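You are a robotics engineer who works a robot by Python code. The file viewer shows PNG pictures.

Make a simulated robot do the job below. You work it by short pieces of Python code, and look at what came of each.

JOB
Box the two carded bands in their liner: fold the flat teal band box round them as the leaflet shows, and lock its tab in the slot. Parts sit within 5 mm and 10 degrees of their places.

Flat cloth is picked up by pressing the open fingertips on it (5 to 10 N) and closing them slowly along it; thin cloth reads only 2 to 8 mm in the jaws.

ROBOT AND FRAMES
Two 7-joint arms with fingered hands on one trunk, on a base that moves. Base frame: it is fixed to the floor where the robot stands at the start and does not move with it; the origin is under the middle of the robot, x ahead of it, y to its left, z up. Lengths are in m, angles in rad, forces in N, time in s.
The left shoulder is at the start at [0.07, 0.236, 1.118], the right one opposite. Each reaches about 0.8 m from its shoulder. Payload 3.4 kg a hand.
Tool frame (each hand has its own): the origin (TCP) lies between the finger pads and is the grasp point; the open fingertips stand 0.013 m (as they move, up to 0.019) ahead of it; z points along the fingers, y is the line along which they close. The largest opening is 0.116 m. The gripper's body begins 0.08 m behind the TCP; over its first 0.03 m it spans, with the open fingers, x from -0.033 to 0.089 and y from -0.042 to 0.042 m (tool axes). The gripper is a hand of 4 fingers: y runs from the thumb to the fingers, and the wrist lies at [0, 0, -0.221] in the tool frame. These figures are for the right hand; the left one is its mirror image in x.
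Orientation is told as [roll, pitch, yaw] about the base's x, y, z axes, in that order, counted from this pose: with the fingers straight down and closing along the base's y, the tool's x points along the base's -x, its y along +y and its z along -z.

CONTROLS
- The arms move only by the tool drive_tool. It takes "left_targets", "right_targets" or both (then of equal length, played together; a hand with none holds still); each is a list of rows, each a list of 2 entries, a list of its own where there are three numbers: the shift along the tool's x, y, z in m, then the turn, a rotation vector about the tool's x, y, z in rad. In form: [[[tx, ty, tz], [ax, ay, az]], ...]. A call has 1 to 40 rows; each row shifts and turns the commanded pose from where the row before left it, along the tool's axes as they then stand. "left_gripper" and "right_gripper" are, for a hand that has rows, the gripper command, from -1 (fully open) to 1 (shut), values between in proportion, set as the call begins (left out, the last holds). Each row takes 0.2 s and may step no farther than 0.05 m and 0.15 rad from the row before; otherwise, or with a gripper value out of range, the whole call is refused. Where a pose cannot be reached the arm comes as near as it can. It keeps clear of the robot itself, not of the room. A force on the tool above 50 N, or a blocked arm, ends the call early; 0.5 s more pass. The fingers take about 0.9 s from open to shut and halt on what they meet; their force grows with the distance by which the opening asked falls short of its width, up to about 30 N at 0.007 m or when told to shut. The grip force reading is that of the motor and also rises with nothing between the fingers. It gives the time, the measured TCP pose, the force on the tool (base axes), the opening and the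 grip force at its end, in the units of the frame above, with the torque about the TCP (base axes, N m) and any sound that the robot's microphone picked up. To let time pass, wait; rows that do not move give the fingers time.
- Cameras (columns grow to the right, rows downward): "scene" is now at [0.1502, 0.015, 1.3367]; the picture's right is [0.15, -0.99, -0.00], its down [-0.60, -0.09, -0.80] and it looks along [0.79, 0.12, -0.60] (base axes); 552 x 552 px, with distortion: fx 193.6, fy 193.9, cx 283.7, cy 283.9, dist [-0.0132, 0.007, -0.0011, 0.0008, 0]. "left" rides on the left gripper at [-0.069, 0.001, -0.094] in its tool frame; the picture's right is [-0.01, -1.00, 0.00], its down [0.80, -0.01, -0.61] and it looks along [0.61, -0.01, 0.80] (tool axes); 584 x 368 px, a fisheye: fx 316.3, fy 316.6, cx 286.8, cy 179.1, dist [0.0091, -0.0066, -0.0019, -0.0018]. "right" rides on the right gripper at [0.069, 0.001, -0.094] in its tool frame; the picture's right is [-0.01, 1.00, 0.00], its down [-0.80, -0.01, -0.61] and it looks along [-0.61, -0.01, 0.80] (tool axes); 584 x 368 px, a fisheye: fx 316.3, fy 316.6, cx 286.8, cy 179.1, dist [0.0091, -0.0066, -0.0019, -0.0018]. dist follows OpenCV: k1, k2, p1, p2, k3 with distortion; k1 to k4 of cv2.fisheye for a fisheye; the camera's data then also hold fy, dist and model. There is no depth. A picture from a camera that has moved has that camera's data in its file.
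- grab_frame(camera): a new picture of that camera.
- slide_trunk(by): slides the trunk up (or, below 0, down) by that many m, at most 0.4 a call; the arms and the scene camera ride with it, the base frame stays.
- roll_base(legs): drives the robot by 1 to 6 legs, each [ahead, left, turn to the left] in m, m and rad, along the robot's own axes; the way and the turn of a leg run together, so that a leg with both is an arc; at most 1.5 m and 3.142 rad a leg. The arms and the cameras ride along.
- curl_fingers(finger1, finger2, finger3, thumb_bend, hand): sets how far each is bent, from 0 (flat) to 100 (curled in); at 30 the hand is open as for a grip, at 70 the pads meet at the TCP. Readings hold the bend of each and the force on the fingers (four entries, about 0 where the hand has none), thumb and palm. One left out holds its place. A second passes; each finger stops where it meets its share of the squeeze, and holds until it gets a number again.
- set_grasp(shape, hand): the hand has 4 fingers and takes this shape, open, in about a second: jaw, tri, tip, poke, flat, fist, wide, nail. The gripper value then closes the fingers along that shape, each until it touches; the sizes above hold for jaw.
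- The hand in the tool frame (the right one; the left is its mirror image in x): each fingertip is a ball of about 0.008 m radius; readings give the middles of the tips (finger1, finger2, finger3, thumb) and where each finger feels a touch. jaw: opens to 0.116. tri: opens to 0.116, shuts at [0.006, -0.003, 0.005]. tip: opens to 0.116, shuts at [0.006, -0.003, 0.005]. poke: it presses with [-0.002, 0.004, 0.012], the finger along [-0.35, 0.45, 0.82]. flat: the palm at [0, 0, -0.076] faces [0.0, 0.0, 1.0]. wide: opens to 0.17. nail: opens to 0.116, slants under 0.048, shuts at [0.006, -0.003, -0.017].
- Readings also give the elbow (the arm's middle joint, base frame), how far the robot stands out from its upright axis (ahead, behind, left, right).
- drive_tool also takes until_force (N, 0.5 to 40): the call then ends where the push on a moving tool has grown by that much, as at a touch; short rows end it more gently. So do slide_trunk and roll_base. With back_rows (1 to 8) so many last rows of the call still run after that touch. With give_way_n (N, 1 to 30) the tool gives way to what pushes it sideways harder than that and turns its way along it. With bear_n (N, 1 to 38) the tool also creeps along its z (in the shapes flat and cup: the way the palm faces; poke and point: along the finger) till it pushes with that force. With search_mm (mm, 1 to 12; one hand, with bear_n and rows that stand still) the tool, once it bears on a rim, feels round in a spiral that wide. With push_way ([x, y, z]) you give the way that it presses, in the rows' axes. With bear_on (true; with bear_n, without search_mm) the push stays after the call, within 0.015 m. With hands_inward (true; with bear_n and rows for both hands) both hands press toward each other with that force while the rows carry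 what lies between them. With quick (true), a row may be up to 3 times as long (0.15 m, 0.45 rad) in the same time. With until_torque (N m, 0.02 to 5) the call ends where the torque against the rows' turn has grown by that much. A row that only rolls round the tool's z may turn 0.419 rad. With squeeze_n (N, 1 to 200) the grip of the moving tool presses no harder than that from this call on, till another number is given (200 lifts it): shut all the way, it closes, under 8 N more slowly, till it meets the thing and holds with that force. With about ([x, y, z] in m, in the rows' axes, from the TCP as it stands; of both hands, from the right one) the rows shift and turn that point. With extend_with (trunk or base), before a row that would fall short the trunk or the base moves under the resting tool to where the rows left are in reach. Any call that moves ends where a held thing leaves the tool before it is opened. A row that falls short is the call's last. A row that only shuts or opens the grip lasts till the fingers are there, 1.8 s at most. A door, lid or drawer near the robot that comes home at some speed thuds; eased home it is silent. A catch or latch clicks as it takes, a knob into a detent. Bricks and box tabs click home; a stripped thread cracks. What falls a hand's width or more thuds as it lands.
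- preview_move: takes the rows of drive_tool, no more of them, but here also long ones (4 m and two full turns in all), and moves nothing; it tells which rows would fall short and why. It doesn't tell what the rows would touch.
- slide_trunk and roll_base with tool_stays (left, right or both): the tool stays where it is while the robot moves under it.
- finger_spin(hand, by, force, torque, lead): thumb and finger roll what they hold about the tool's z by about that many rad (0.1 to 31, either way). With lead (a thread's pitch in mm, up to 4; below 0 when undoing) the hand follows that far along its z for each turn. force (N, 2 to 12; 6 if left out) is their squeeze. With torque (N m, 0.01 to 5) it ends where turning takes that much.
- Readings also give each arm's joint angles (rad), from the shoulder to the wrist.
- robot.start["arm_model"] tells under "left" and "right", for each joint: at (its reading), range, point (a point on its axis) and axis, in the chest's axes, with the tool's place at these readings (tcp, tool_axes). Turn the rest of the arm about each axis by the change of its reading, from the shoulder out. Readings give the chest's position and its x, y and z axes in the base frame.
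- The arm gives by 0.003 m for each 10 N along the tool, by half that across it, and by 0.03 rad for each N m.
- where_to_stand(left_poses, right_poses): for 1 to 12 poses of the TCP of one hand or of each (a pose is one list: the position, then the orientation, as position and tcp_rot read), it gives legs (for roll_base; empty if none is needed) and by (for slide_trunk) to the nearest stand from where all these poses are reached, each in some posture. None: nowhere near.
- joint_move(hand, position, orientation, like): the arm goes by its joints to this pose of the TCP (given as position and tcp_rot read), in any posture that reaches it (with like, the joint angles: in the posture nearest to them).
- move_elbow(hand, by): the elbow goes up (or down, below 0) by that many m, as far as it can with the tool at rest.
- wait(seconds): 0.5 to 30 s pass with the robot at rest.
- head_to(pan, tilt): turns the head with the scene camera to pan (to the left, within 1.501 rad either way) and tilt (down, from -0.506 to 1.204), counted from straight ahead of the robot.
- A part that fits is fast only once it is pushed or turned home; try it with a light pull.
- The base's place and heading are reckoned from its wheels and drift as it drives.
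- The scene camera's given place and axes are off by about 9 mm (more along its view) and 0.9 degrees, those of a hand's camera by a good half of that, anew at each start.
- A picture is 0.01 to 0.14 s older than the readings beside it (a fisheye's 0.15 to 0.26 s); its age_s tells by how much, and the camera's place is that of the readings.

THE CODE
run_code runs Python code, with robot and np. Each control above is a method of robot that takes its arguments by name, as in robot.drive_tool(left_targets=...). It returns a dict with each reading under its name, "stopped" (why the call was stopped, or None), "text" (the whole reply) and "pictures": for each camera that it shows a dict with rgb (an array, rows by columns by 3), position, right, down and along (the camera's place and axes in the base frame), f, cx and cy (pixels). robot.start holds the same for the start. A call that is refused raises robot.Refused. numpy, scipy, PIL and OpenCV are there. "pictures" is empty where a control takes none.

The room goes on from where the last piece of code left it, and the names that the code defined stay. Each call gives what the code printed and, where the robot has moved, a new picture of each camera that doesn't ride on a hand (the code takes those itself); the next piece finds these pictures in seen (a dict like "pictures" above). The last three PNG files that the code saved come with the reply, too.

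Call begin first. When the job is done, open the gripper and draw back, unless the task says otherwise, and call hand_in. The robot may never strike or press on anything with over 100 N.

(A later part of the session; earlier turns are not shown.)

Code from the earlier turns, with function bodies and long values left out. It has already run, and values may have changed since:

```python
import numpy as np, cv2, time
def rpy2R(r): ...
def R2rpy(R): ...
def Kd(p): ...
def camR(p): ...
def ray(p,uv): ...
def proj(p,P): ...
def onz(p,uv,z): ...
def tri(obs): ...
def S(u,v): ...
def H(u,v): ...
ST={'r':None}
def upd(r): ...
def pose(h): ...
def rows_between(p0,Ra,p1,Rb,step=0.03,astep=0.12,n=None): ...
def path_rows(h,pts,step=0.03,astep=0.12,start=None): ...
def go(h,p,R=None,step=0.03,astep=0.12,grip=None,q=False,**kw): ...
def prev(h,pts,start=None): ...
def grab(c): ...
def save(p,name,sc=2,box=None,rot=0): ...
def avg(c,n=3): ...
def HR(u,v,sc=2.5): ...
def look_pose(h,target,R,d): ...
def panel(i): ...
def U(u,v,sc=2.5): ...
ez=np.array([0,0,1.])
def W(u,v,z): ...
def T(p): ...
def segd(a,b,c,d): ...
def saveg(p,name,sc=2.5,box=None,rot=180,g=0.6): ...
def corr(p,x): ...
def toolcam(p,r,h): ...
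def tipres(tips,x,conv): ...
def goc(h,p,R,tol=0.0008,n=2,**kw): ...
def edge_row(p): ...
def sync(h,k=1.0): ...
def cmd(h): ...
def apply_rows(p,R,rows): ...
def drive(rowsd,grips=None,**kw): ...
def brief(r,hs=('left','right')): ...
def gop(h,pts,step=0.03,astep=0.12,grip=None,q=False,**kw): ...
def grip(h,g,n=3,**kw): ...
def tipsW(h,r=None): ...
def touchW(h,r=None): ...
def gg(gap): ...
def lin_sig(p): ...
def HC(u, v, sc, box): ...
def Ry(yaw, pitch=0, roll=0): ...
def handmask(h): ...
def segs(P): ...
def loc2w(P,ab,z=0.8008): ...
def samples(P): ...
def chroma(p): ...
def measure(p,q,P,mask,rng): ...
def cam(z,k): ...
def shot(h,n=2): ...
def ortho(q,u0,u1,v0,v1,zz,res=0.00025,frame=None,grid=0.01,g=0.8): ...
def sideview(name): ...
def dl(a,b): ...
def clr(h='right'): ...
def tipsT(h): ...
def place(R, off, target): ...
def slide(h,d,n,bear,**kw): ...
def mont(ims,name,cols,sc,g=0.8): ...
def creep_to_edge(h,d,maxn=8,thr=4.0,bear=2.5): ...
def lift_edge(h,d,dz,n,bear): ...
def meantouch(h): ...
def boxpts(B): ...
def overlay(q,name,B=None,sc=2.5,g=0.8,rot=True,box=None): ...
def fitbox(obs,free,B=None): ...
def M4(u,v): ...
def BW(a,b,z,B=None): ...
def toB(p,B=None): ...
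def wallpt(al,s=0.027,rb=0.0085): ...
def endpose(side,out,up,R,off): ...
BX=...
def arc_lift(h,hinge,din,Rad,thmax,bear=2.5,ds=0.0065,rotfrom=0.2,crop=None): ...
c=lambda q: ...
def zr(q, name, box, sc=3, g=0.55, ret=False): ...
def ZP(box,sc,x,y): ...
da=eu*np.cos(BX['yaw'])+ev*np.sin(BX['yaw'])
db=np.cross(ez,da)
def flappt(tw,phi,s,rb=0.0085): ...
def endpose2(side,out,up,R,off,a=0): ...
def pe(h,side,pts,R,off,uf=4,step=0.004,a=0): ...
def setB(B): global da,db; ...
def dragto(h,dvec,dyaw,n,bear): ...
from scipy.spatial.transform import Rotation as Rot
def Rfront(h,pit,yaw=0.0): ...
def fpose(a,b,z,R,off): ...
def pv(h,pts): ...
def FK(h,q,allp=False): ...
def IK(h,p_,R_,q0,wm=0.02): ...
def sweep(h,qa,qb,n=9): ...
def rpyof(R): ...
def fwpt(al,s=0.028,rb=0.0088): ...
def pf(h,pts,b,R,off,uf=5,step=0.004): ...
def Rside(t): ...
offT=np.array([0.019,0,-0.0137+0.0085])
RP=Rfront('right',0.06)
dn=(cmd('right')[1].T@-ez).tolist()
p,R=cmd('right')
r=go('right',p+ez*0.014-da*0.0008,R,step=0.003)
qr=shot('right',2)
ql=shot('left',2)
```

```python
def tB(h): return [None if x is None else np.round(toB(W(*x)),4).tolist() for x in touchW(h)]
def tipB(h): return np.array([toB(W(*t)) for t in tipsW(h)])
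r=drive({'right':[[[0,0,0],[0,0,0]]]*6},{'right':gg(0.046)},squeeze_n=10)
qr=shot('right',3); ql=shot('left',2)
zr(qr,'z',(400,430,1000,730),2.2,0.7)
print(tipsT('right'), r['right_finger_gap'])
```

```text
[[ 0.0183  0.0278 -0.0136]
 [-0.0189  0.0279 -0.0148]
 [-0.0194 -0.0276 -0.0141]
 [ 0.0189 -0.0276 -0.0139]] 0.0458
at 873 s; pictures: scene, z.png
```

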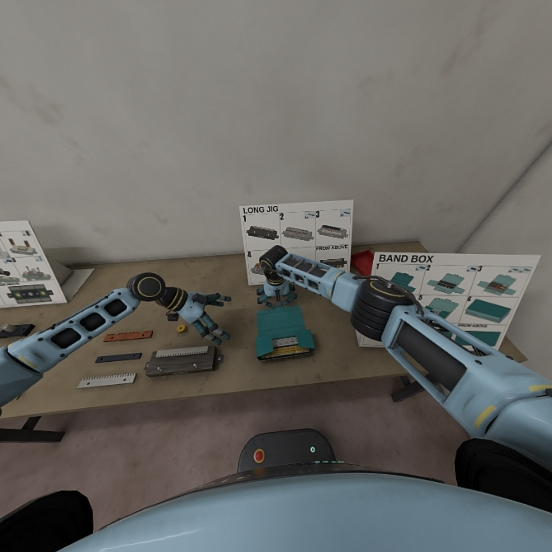

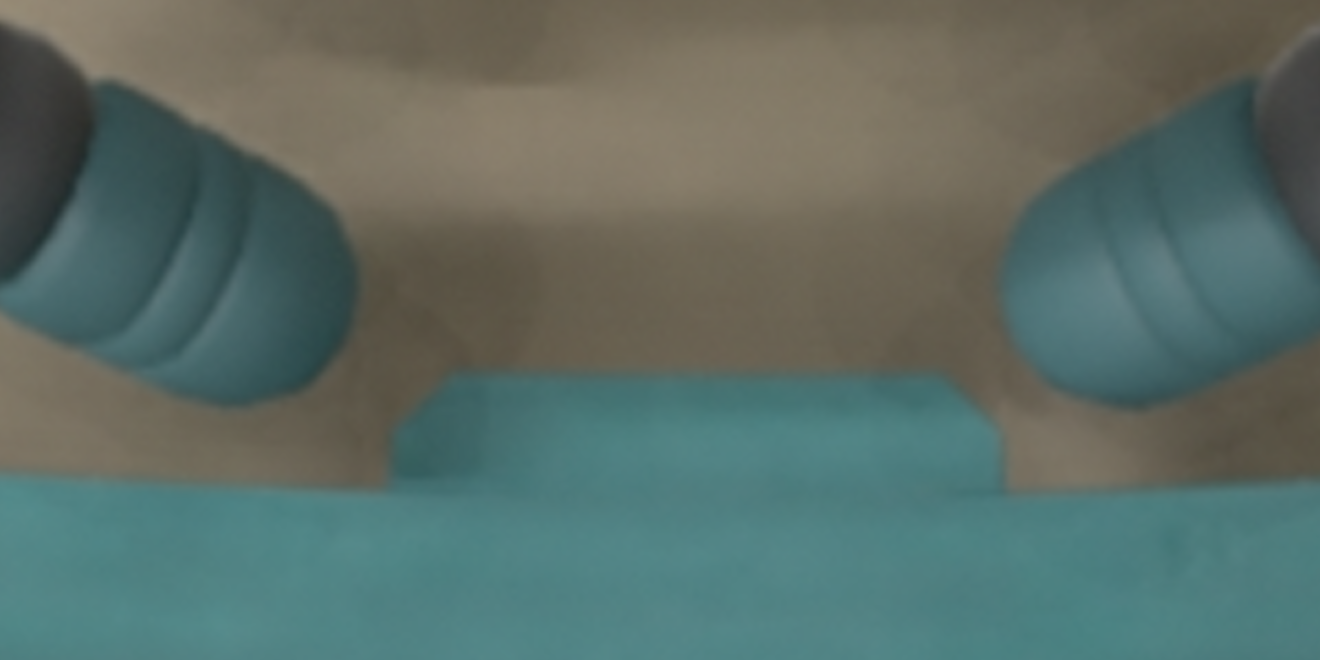

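```python
bx=(400,430,1000,730)
tl=toB(onz(qr,ZP(bx,2.2,390,489),0.8015)); tr=toB(onz(qr,ZP(bx,2.2,1004,491),0.8015)); print(tl,tr)
tc=(tl+tr)/2
sync('right')
RP=Rot.from_rotvec(da*0.015).as_matrix()@Rfront('right',0.05)   # thumb side a little lower
print((RP@np.array([0,-0.028,0]))[2]-(RP@np.array([0,0.028,0]))[2])
r=go('right',place(RP,offT,BW(tc[0]+0.0062,tc[1]+0.0005,0.003)),RP,step=0.004,q=True)
dn=(RP.T@-ez).tolist()
def bearz(h,n,k=8,g=None,**kw):
    return drive({h:[[[0,0,0],[0,0,0]]]*k},None if g is None else {h:g},bear_n=n,push_way=(cmd(h)[1].T@-ez).tolist(),**kw)
r=bearz('right',5,10); print(r['right_finger forces'],tB('right'),tipB('right')[[0,3]].round(4).tolist())
r=bearz('right',5,8,gg(0.0425)); r=bearz('right',5,6); print(r['right_finger_gap'],r['right_finger forces'],tB('right'),tipB('right')[[0,3]].round(4).tolist())
qr=shot('right',3); ql=shot('left',3)
zr(qr,'z',(400,430,1000,730),2.2,0.7); zr(ql,'z2',(400,440,700,640),4,0.7)
```

```text
[0.15129572 0.02116027 0.0007    ] [ 0.15111088 -0.02240238  0.0007    ]
-0.000839968500354373
[0.0, 0.0, 0.1, 0.0, 6.2, 0.0] [None, None, None, [0.1523, -0.0266, -0.001]] [[0.1568, 0.029, 0.0085], [0.1563, -0.0264, 0.0082]]
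0.0431 [0.0, 0.0, 0.0, 0.0, 4.9, 0.0] [None, None, None, [0.1537, -0.0264, -0.0004]] [[0.1578, 0.0268, 0.0109], [0.1573, -0.0276, 0.0102]]
at 880 s; pictures: scene, z.png, z2.png
```

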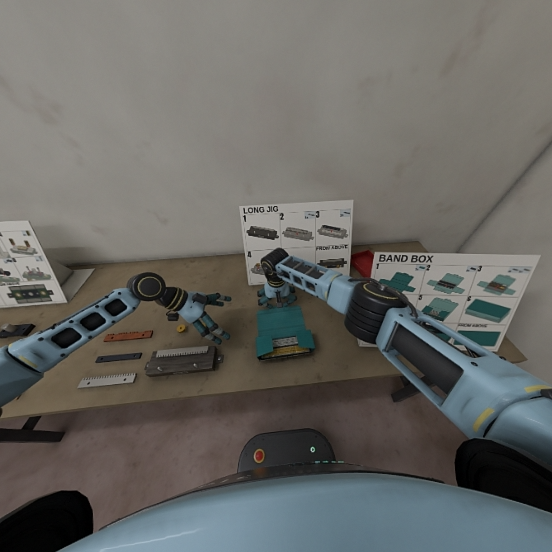

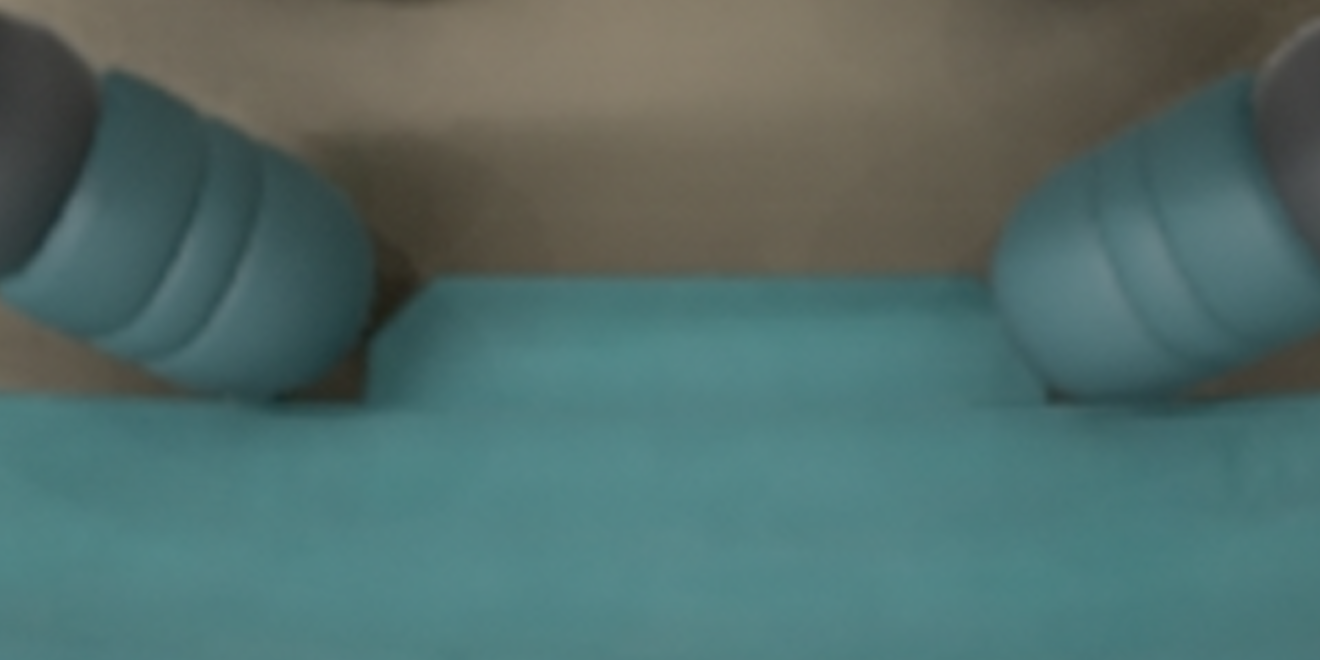

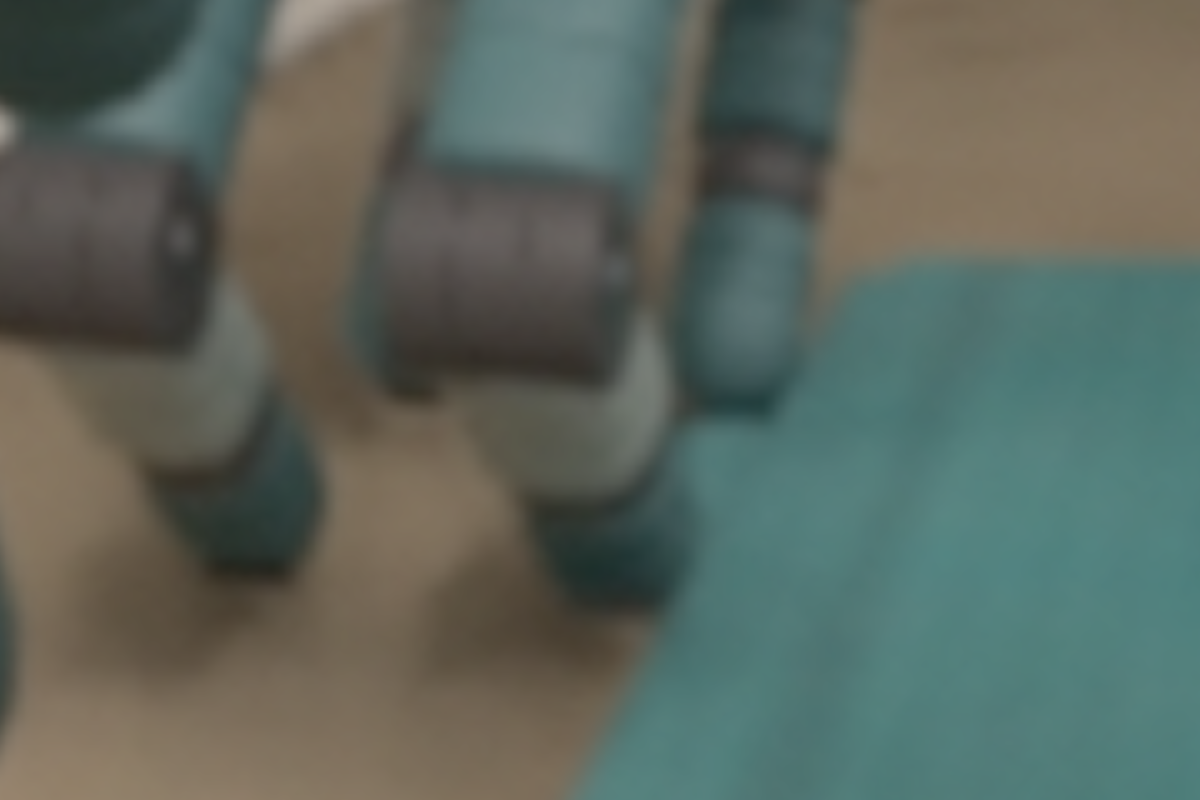

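```python
def level(n=5,it=6):
    for i in range(it):
        ff=ST['r']['right_finger forces']; f1,ft=ff[0],ff[4]
        print('   lev',f1,ft,ST['r']['right_tcp_rot'])
        if min(f1,ft)>0.8: break
        ang=-0.005 if ft>f1 else 0.005
        p,R=cmd('right')
        drive({'right':[[[0,0,0],(R.T@da*ang).tolist()]]+[[[0,0,0],[0,0,0]]]*5},bear_n=n,push_way=(R.T@-ez).tolist())
r=slide('right',da*0.0007-db*0.001,2,5)
level(6)
print(tB('right'),tipB('right')[[0,3]].round(4).tolist())
for g_ in (0.039,0.0355):
    r=bearz('right',6,6,gg(g_)); r=bearz('right',6,5); print(r['right_finger_gap'],r['right_finger_force'],r['right_finger forces'],tB('right'),tipB('right')[[0,3]].round(4).tolist())
qr=shot('right',3); ql=shot('left',3)
zr(qr,'z',(400,430,1000,730),2.2,0.7); zr(ql,'z2',(400,440,700,640),4,0.7)
```

```text
lev 0.0 4.3 [0.012, -0.046, -0.104]
   lev 0.0 5.6 [0.009, -0.046, -0.106]
   lev 0.2 5.1 [0.006, -0.042, -0.104]
   lev 2.1 5.3 [0.001, -0.046, -0.106]
[[0.1542, 0.0255, -0.0009], None, None, [0.1571, -0.0276, -0.0008]] [[0.1582, 0.026, 0.0088], [0.1589, -0.0274, 0.0083]]
0.0392 0.0 [0.9, 0.0, 0.0, 0.0, 4.2, 0.0] [[0.1546, 0.0259, -0.0005], None, None, [0.1535, -0.025, -0.0005]] [[0.1574, 0.027, 0.0081], [0.1571, -0.025, 0.0087]]
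0.0354 0.0 [2.5, 0.0, 0.0, 0.0, 2.7, 0.0] [[0.1554, 0.0245, 0.0005], None, None, [0.1556, -0.0234, -0.0003]] [[0.158, 0.0251, 0.0092], [0.1584, -0.025, 0.0091]]
at 891 s; pictures: scene, z.png, z2.png
```

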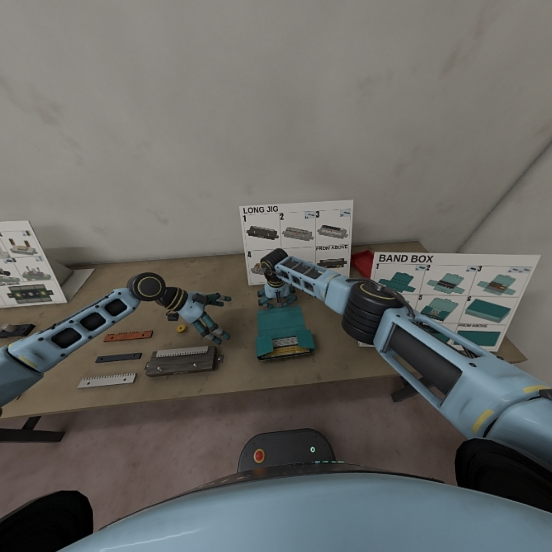

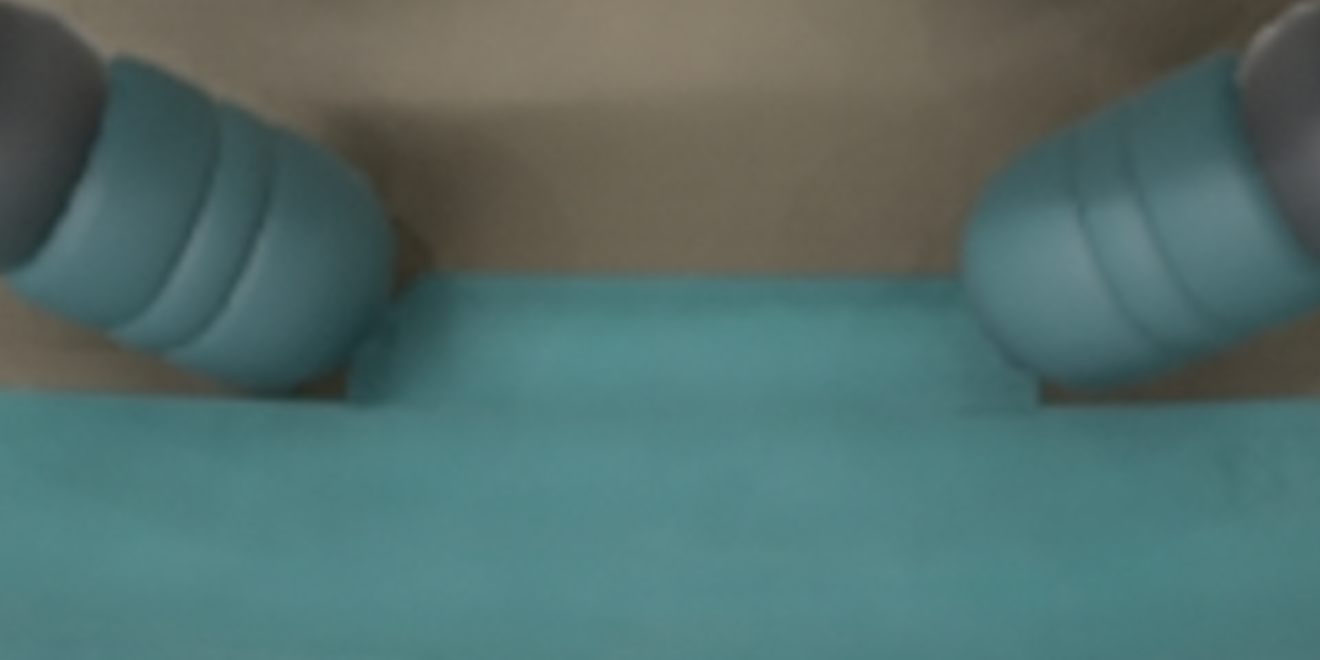

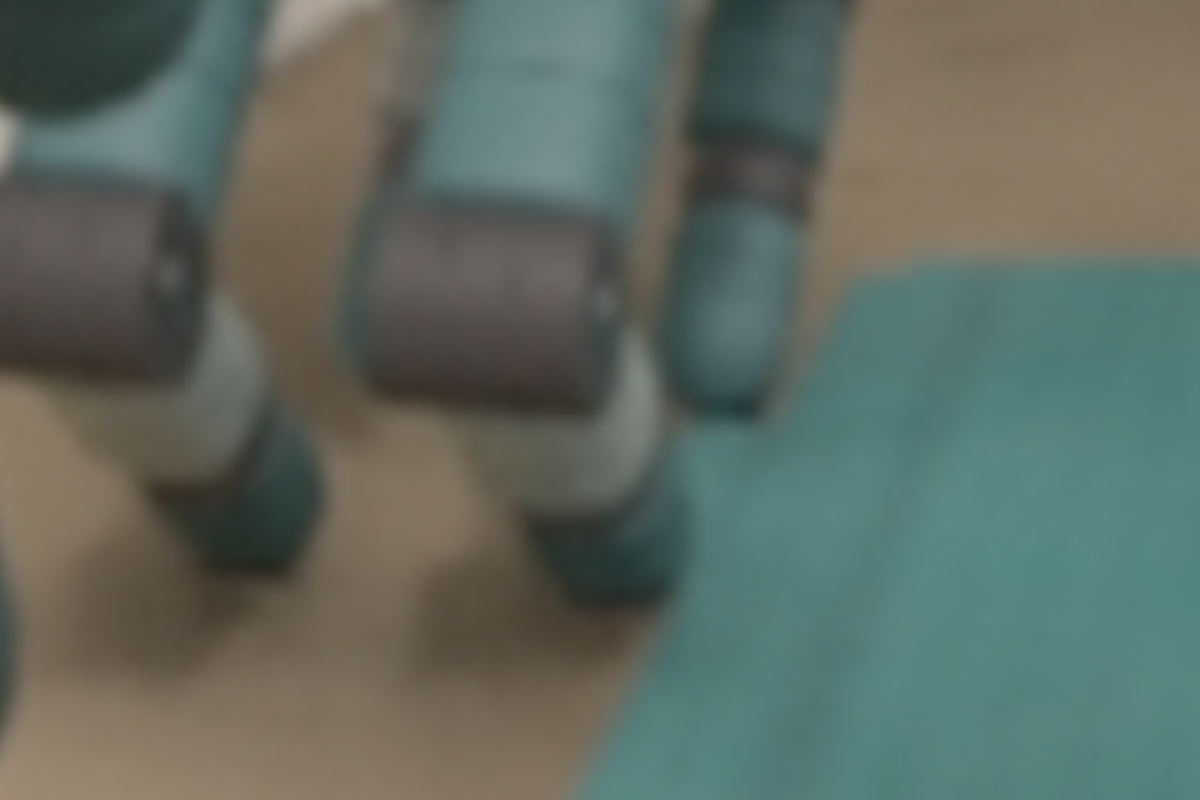

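```python
r=slide('right',-da*0.0006-db*0.0004,1,6)
for g_ in (0.032,0.0285,0.025,0.0215):
    r=bearz('right',6,6,gg(g_)); r=bearz('right',6,4); print(g_,r['right_finger_gap'],r['right_finger_force'],r['right_finger forces'],tB('right'),tipB('right')[[0,3]].round(4).tolist())
    if r['right_finger_force']>4: break
qr=shot('right',3); ql=shot('left',3)
zr(qr,'z',(400,430,1000,730),2.2,0.7); zr(ql,'z2',(400,440,700,640),4,0.7)
```

```text
0.032 0.031 0.6 [3.7, 0.1, 0.1, 0.0, 5.5, 0.0] [[0.154, 0.0212, 0.0], None, None, [0.155, -0.0229, 0.0005]] [[0.158, 0.0215, 0.0089], [0.1582, -0.0249, 0.0079]]
0.0285 0.0299 4.1 [7.2, 0.0, 0.0, 0.0, 7.4, 0.0] [[0.1546, 0.0204, -0.0006], None, None, [0.1542, -0.023, -0.0005]] [[0.1573, 0.0232, 0.0089], [0.157, -0.0242, 0.0086]]
at 897 s; pictures: scene, z.png, z2.png
```

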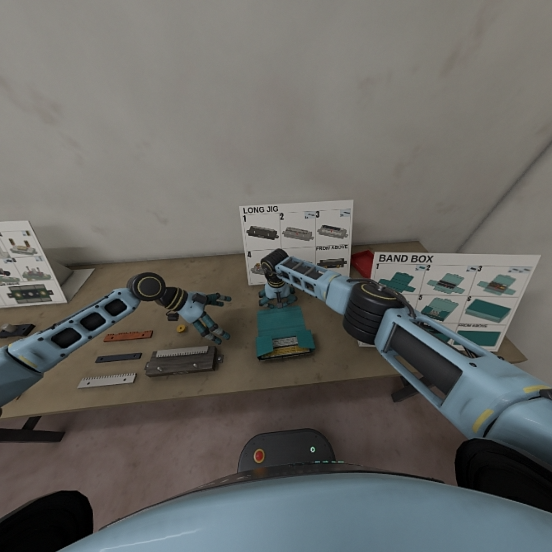

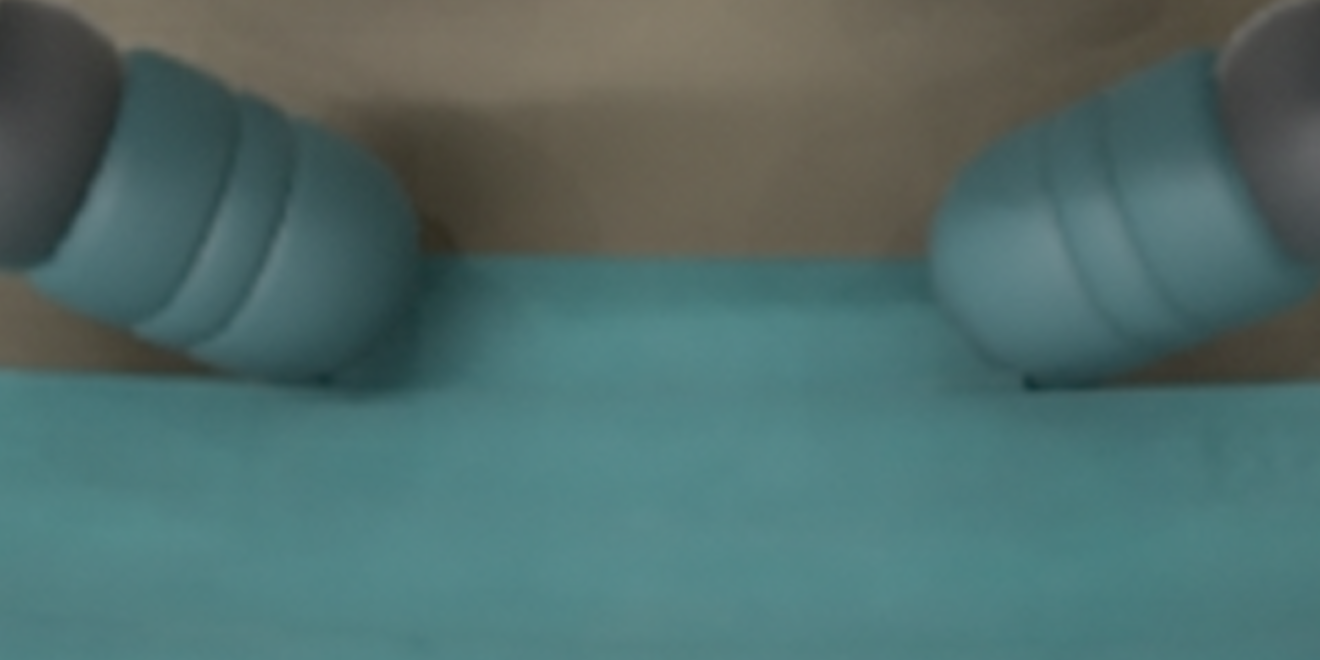

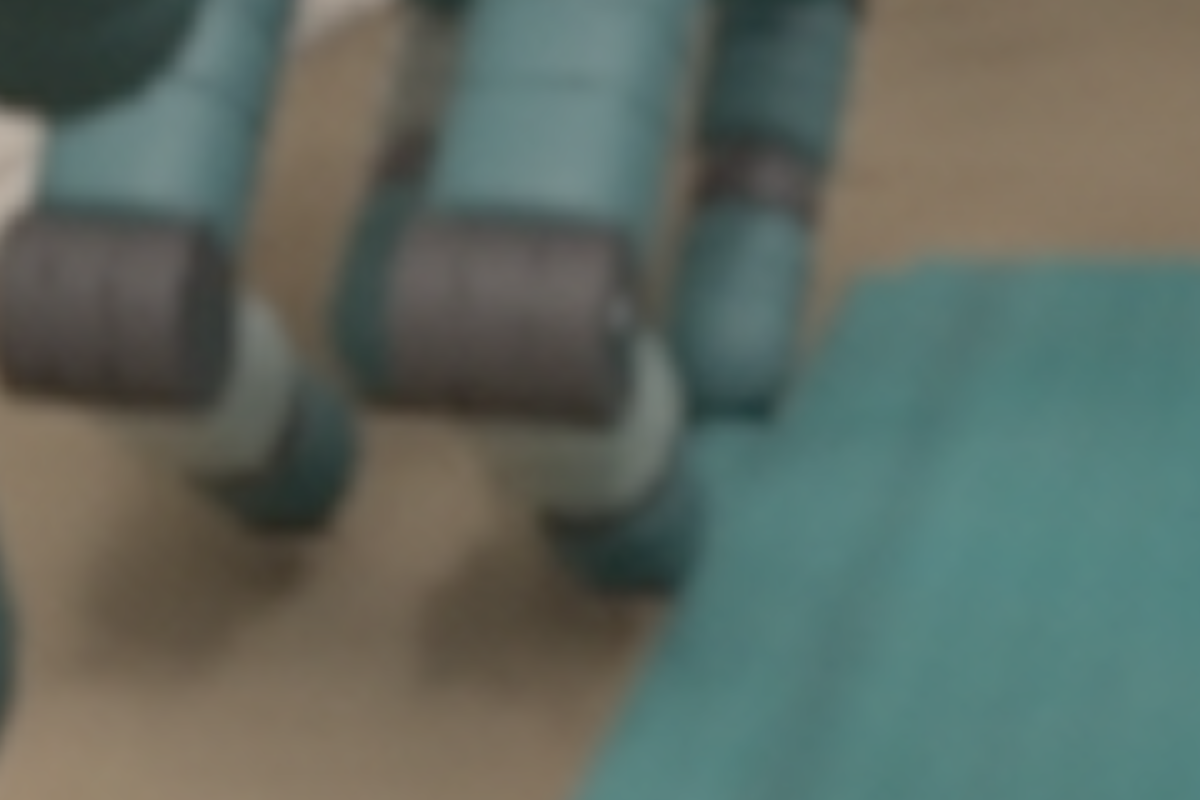

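```python
r=bearz('right',5,6,gg(0.025),squeeze_n=9); print(r['right_finger_force'],r['right_finger forces'])
sync('right'); pS,RS=cmd('right')
offQ=np.mean([x for x in r['right_touch'] if x],0); offQ[0]-=0.001; Q0=toB(pS+RS@offQ); print(offQ,Q0)
def chain(t1,t2,t3,L3=0.0215):
    a1,a2,a3=np.radians(t1),np.radians(t1+t2),np.radians(t1+t2+t3)
    return np.array([0.035*np.cos(a1)+0.067*np.cos(a2)+L3*np.cos(a3),0.035*np.sin(a1)+0.067*np.sin(a2)+L3*np.sin(a3)])
def liftpose(t1):
    t2=min(0.68*t1,18); t3=0.22*t2
    c_=chain(t1,t2,t3)-chain(0,0,0)
    R_=Rot.from_rotvec(-db*np.radians(0.8*(t1+t2+t3))).as_matrix()@RS
    return (pS+RS@offQ+da*c_[0]+ez*c_[1]-R_@offQ,R_)
pv('right',[liftpose(t_) for t_ in (10,20,30,40)])
r=gop('right',[liftpose(t_) for t_ in (1,2.5,5,8,12)],step=0.003,astep=0.04); print(tB('right'))
ql=shot('left',2); overlay(ql,'l',dict(BX,bw=12,lid=8,lip=2))
```

```text
9.6 [11.2, 0.1, 0.0, 0.1, 11.5, 0.0]
[ 0.02035 -0.0001  -0.00895] [ 0.15641314 -0.00129829 -0.00043305]
['right hand would fall short: row 4 (row 4: joint 5, 7 at its end (1 is at the shoulder); short by 0.019 m and 0.105 rad; another posture of the arm reaches the last pose; with extend_with the robot looks for a place from which the rows are in reach)']
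right uvz [0.8345, 0.0896, 0.8352] rpy [-0.002, -0.35, -0.105] F [-0.5, 0.6, -0.2] gap 0.0277 ff [8.3, 0.0, 0.1, 0.0, 7.8, 0.0]
[[0.1484, 0.0212, 0.0351], None, None, [0.1481, -0.0235, 0.0356]]
at 904 s; pictures: scene, l.png
```

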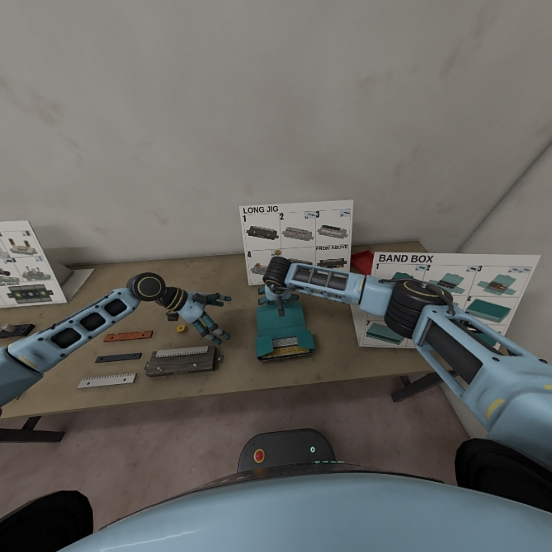

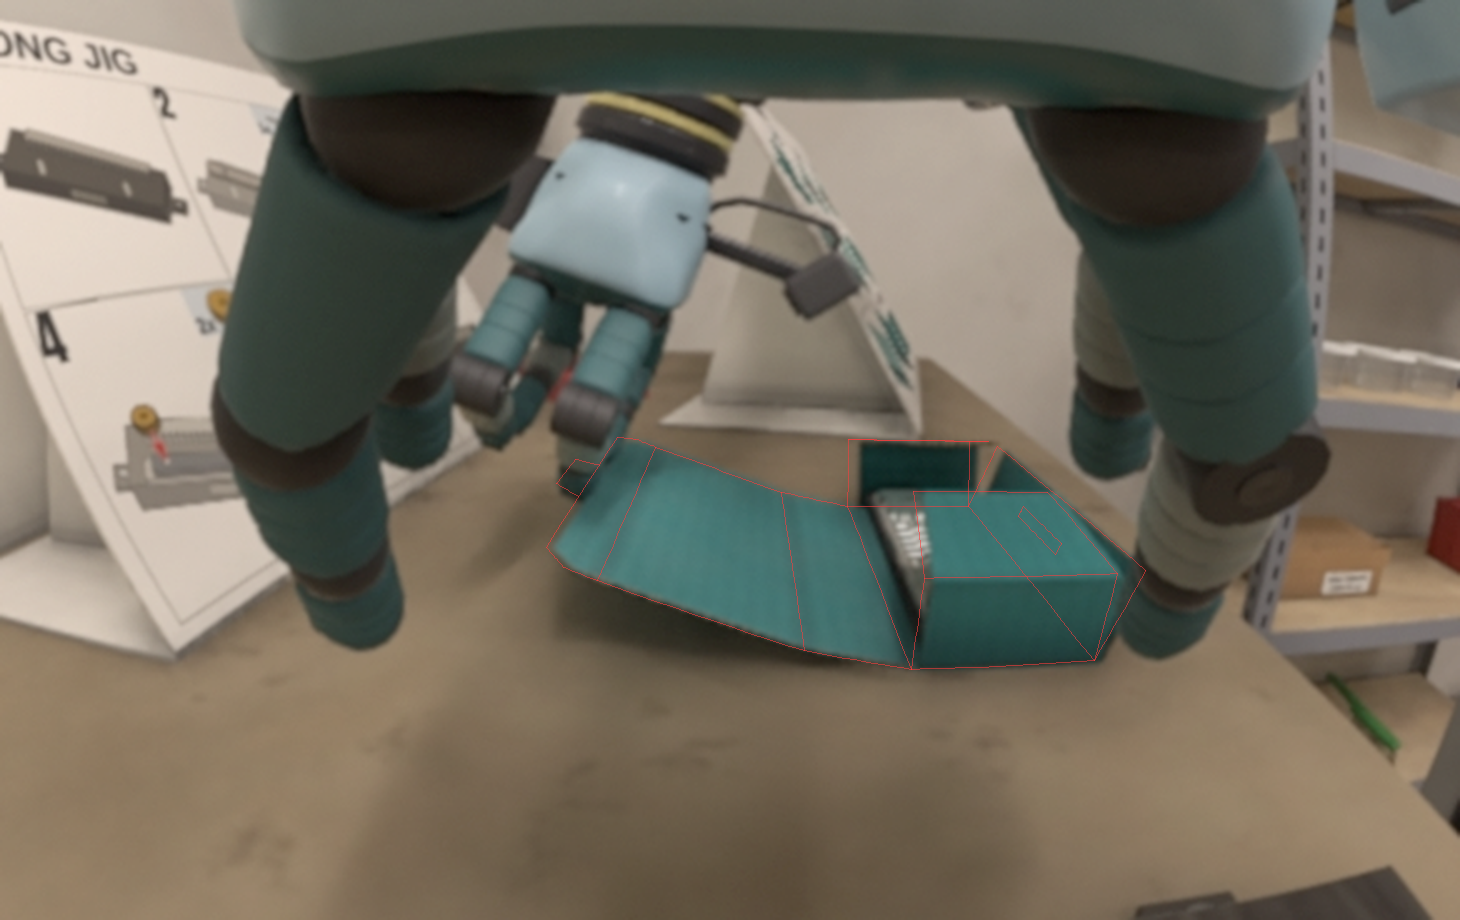

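```python
def liftpose(t1):
    t2=min(0.68*t1,19); t3=0.22*t2
    c_=chain(t1,t2,t3)-chain(0,0,0)
    R_=Rot.from_rotvec(-db*min(np.radians(0.8*(t1+t2+t3)),0.52)).as_matrix()@RS
    return (pS+RS@offQ+da*c_[0]+ez*c_[1]-R_@offQ,R_)
t=prev('right',[liftpose(t_) for t_ in (20,30,40)]); print(t[:200]); print(ST['r']['right_joint angles'])
if 'every row' in t:
    r=gop('right',[liftpose(t_) for t_ in (16,20,24,28)],step=0.003,astep=0.04); print(tB('right'),r['right_joint angles']); clr('right')
    ql0=shot('left',2); overlay(ql0,'l0',dict(BX,bw=28,lid=19,lip=4))
    if r['right_finger forces'][0]>3:
        r=gop('right',[liftpose(t_) for t_ in (32,36,40)],step=0.0012,astep=0.04); print(tB('right'),r['right_joint angles'])
        ql=shot('left',2); overlay(ql,'l',dict(BX,bw=40,lid=19,lip=4))
```

```text
every row is in reach
right fingertips at the last pose, as now bent (base frame): [[0.772, -0.013, 0.906], [0.8, -0.025, 0.93], [0.797, -0.055, 0.93], [0.766, -0.059, 0.907]]
[1.14, 0.227, -1.475, 1.288, -2.286, 1.271, 2.646]
right uvz [0.8084, 0.0883, 0.8838] rpy [0.0, -0.563, -0.1] F [1.5, -0.7, 0.1] gap 0.0269 ff [7.2, 0.0, 0.0, 0.0, 7.5, 0.0]
[[0.123, 0.0209, 0.0795], None, None, [0.1232, -0.0224, 0.0784]] [1.15, 0.37, -1.504, 1.674, -2.515, 1.354, 2.883]
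elbow [ 0.58  -0.203  1.099] wrist [0.691 0.081 1.071] to leaflet: forearm 0.172 hand 0.258 cam 0.248
right uvz [0.789, 0.0876, 0.899] rpy [0.0, -0.563, -0.1] F [0.1, -0.3, -0.8] gap 0.0265 ff [7.3, 0.0, 0.1, 0.0, 7.9, 0.0]
[[0.1037, 0.0209, 0.0939], None, None, [0.1039, -0.0226, 0.0945]] [1.157, 0.401, -1.489, 1.78, -2.51, 1.426, 2.916]
at 914 s; pictures: scene, l0.png, l.png
```

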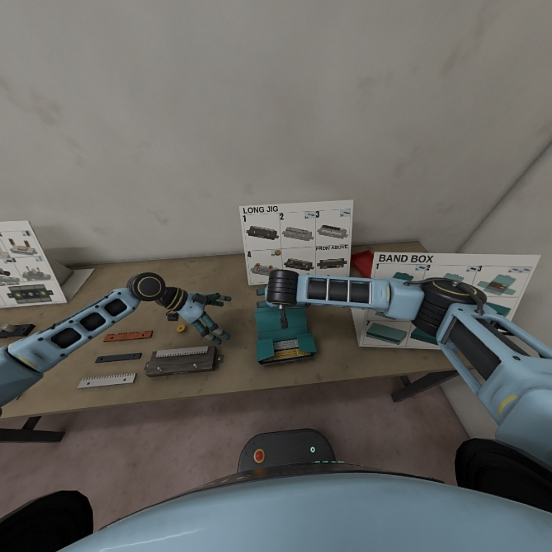

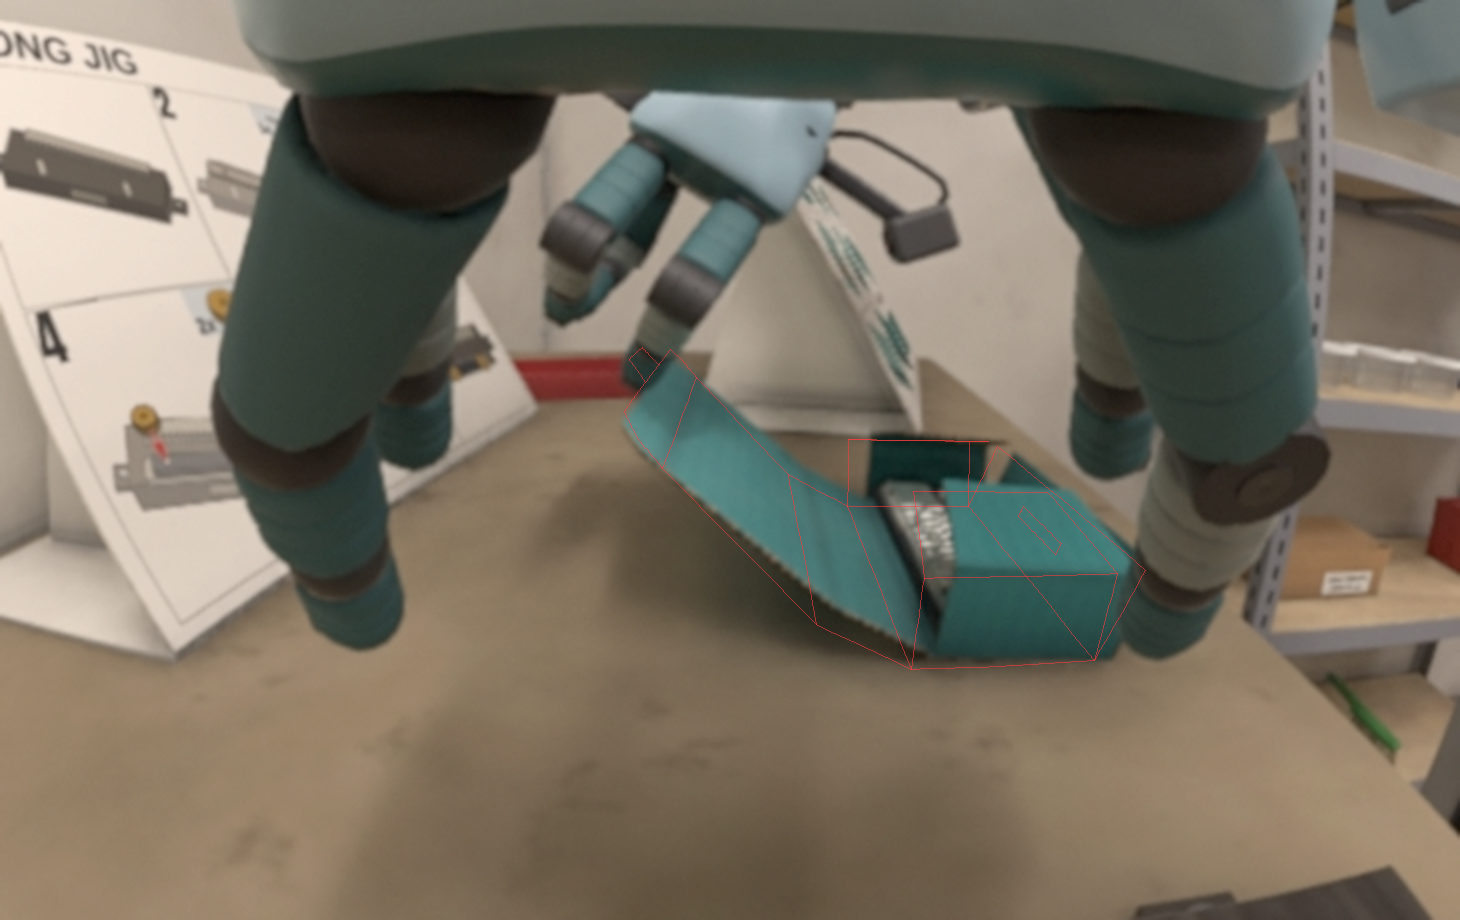

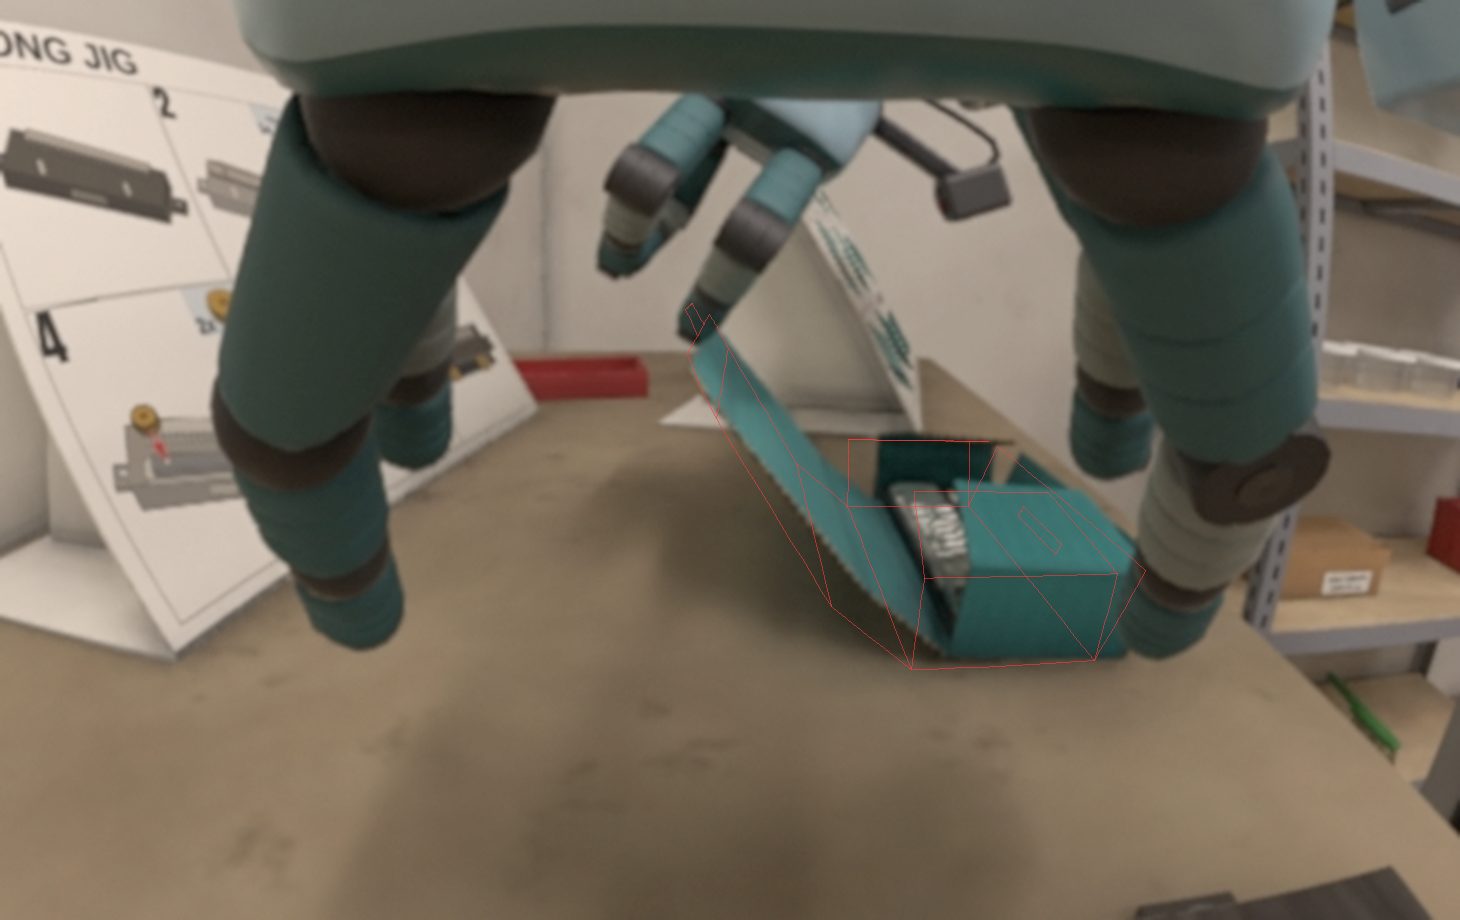

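```python
upd(robot.wait(seconds=14)); print(ST['r']['right_finger forces'])
ql=shot('left',2); setB(dict(cu=BX['cu']-0.0115)); overlay(ql,'l0',dict(BX,bw=36,lid=15,lip=3))
sync('right'); pN,RN=cmd('right'); Qn=toB(pN+RN@offQ); print(Qn)
def lowpose(ang):
    v_=Qn[[0,2]]-np.array([0.032,0]); rad=np.linalg.norm(v_); a0=np.arctan2(v_[1],v_[0]); a1=np.radians(ang)
    rad=rad+(0.1235-rad)*min(1,(a0-a1)/np.radians(28))
    R_=Rot.from_rotvec(-db*min(0.52,a1*0.9)).as_matrix()@RS
    return (BW(0.032+rad*np.cos(a1),Qn[1],rad*np.sin(a1))-R_@offQ,R_)
r=gop('right',[lowpose(a_) for a_ in (40,32,25,19)],step=0.004,astep=0.04); print(tB('right'))
r=drive({'right':[[[0,0,0],[0,0,0]]]*5},{'right':gg(0.047)},squeeze_n=200)
p,R=cmd('right'); r=go('right',p-R[:,2]*0.03+da*0.01,R,step=0.01)
ql=shot('left',3); overlay(ql,'l',dict(BX,bw=15,lid=0,lip=0))
```

```text
[7.5, 0.0, 0.0, 0.1, 7.9, 0.0]
[ 0.1147878  -0.00141207  0.09492912]
right uvz [0.8246, 0.0898, 0.8417] rpy [-0.003, -0.348, -0.107] F [-0.3, 0.0, 0.6] gap 0.027 ff [8.6, 0.0, 0.0, 0.0, 8.2, 0.1]
[[0.1501, 0.0205, 0.042], None, None, [0.1501, -0.0227, 0.0417]]
right uvz [0.8233, 0.0891, 0.8698] rpy [-0.003, -0.348, -0.105] F [-0.1, -0.5, 0.5] gap 0.0473 ff [0.0, 0.1, 0.1, 0.1, 0.0, 0.1]
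at 935 s; pictures: scene, l0.png, l.png
```

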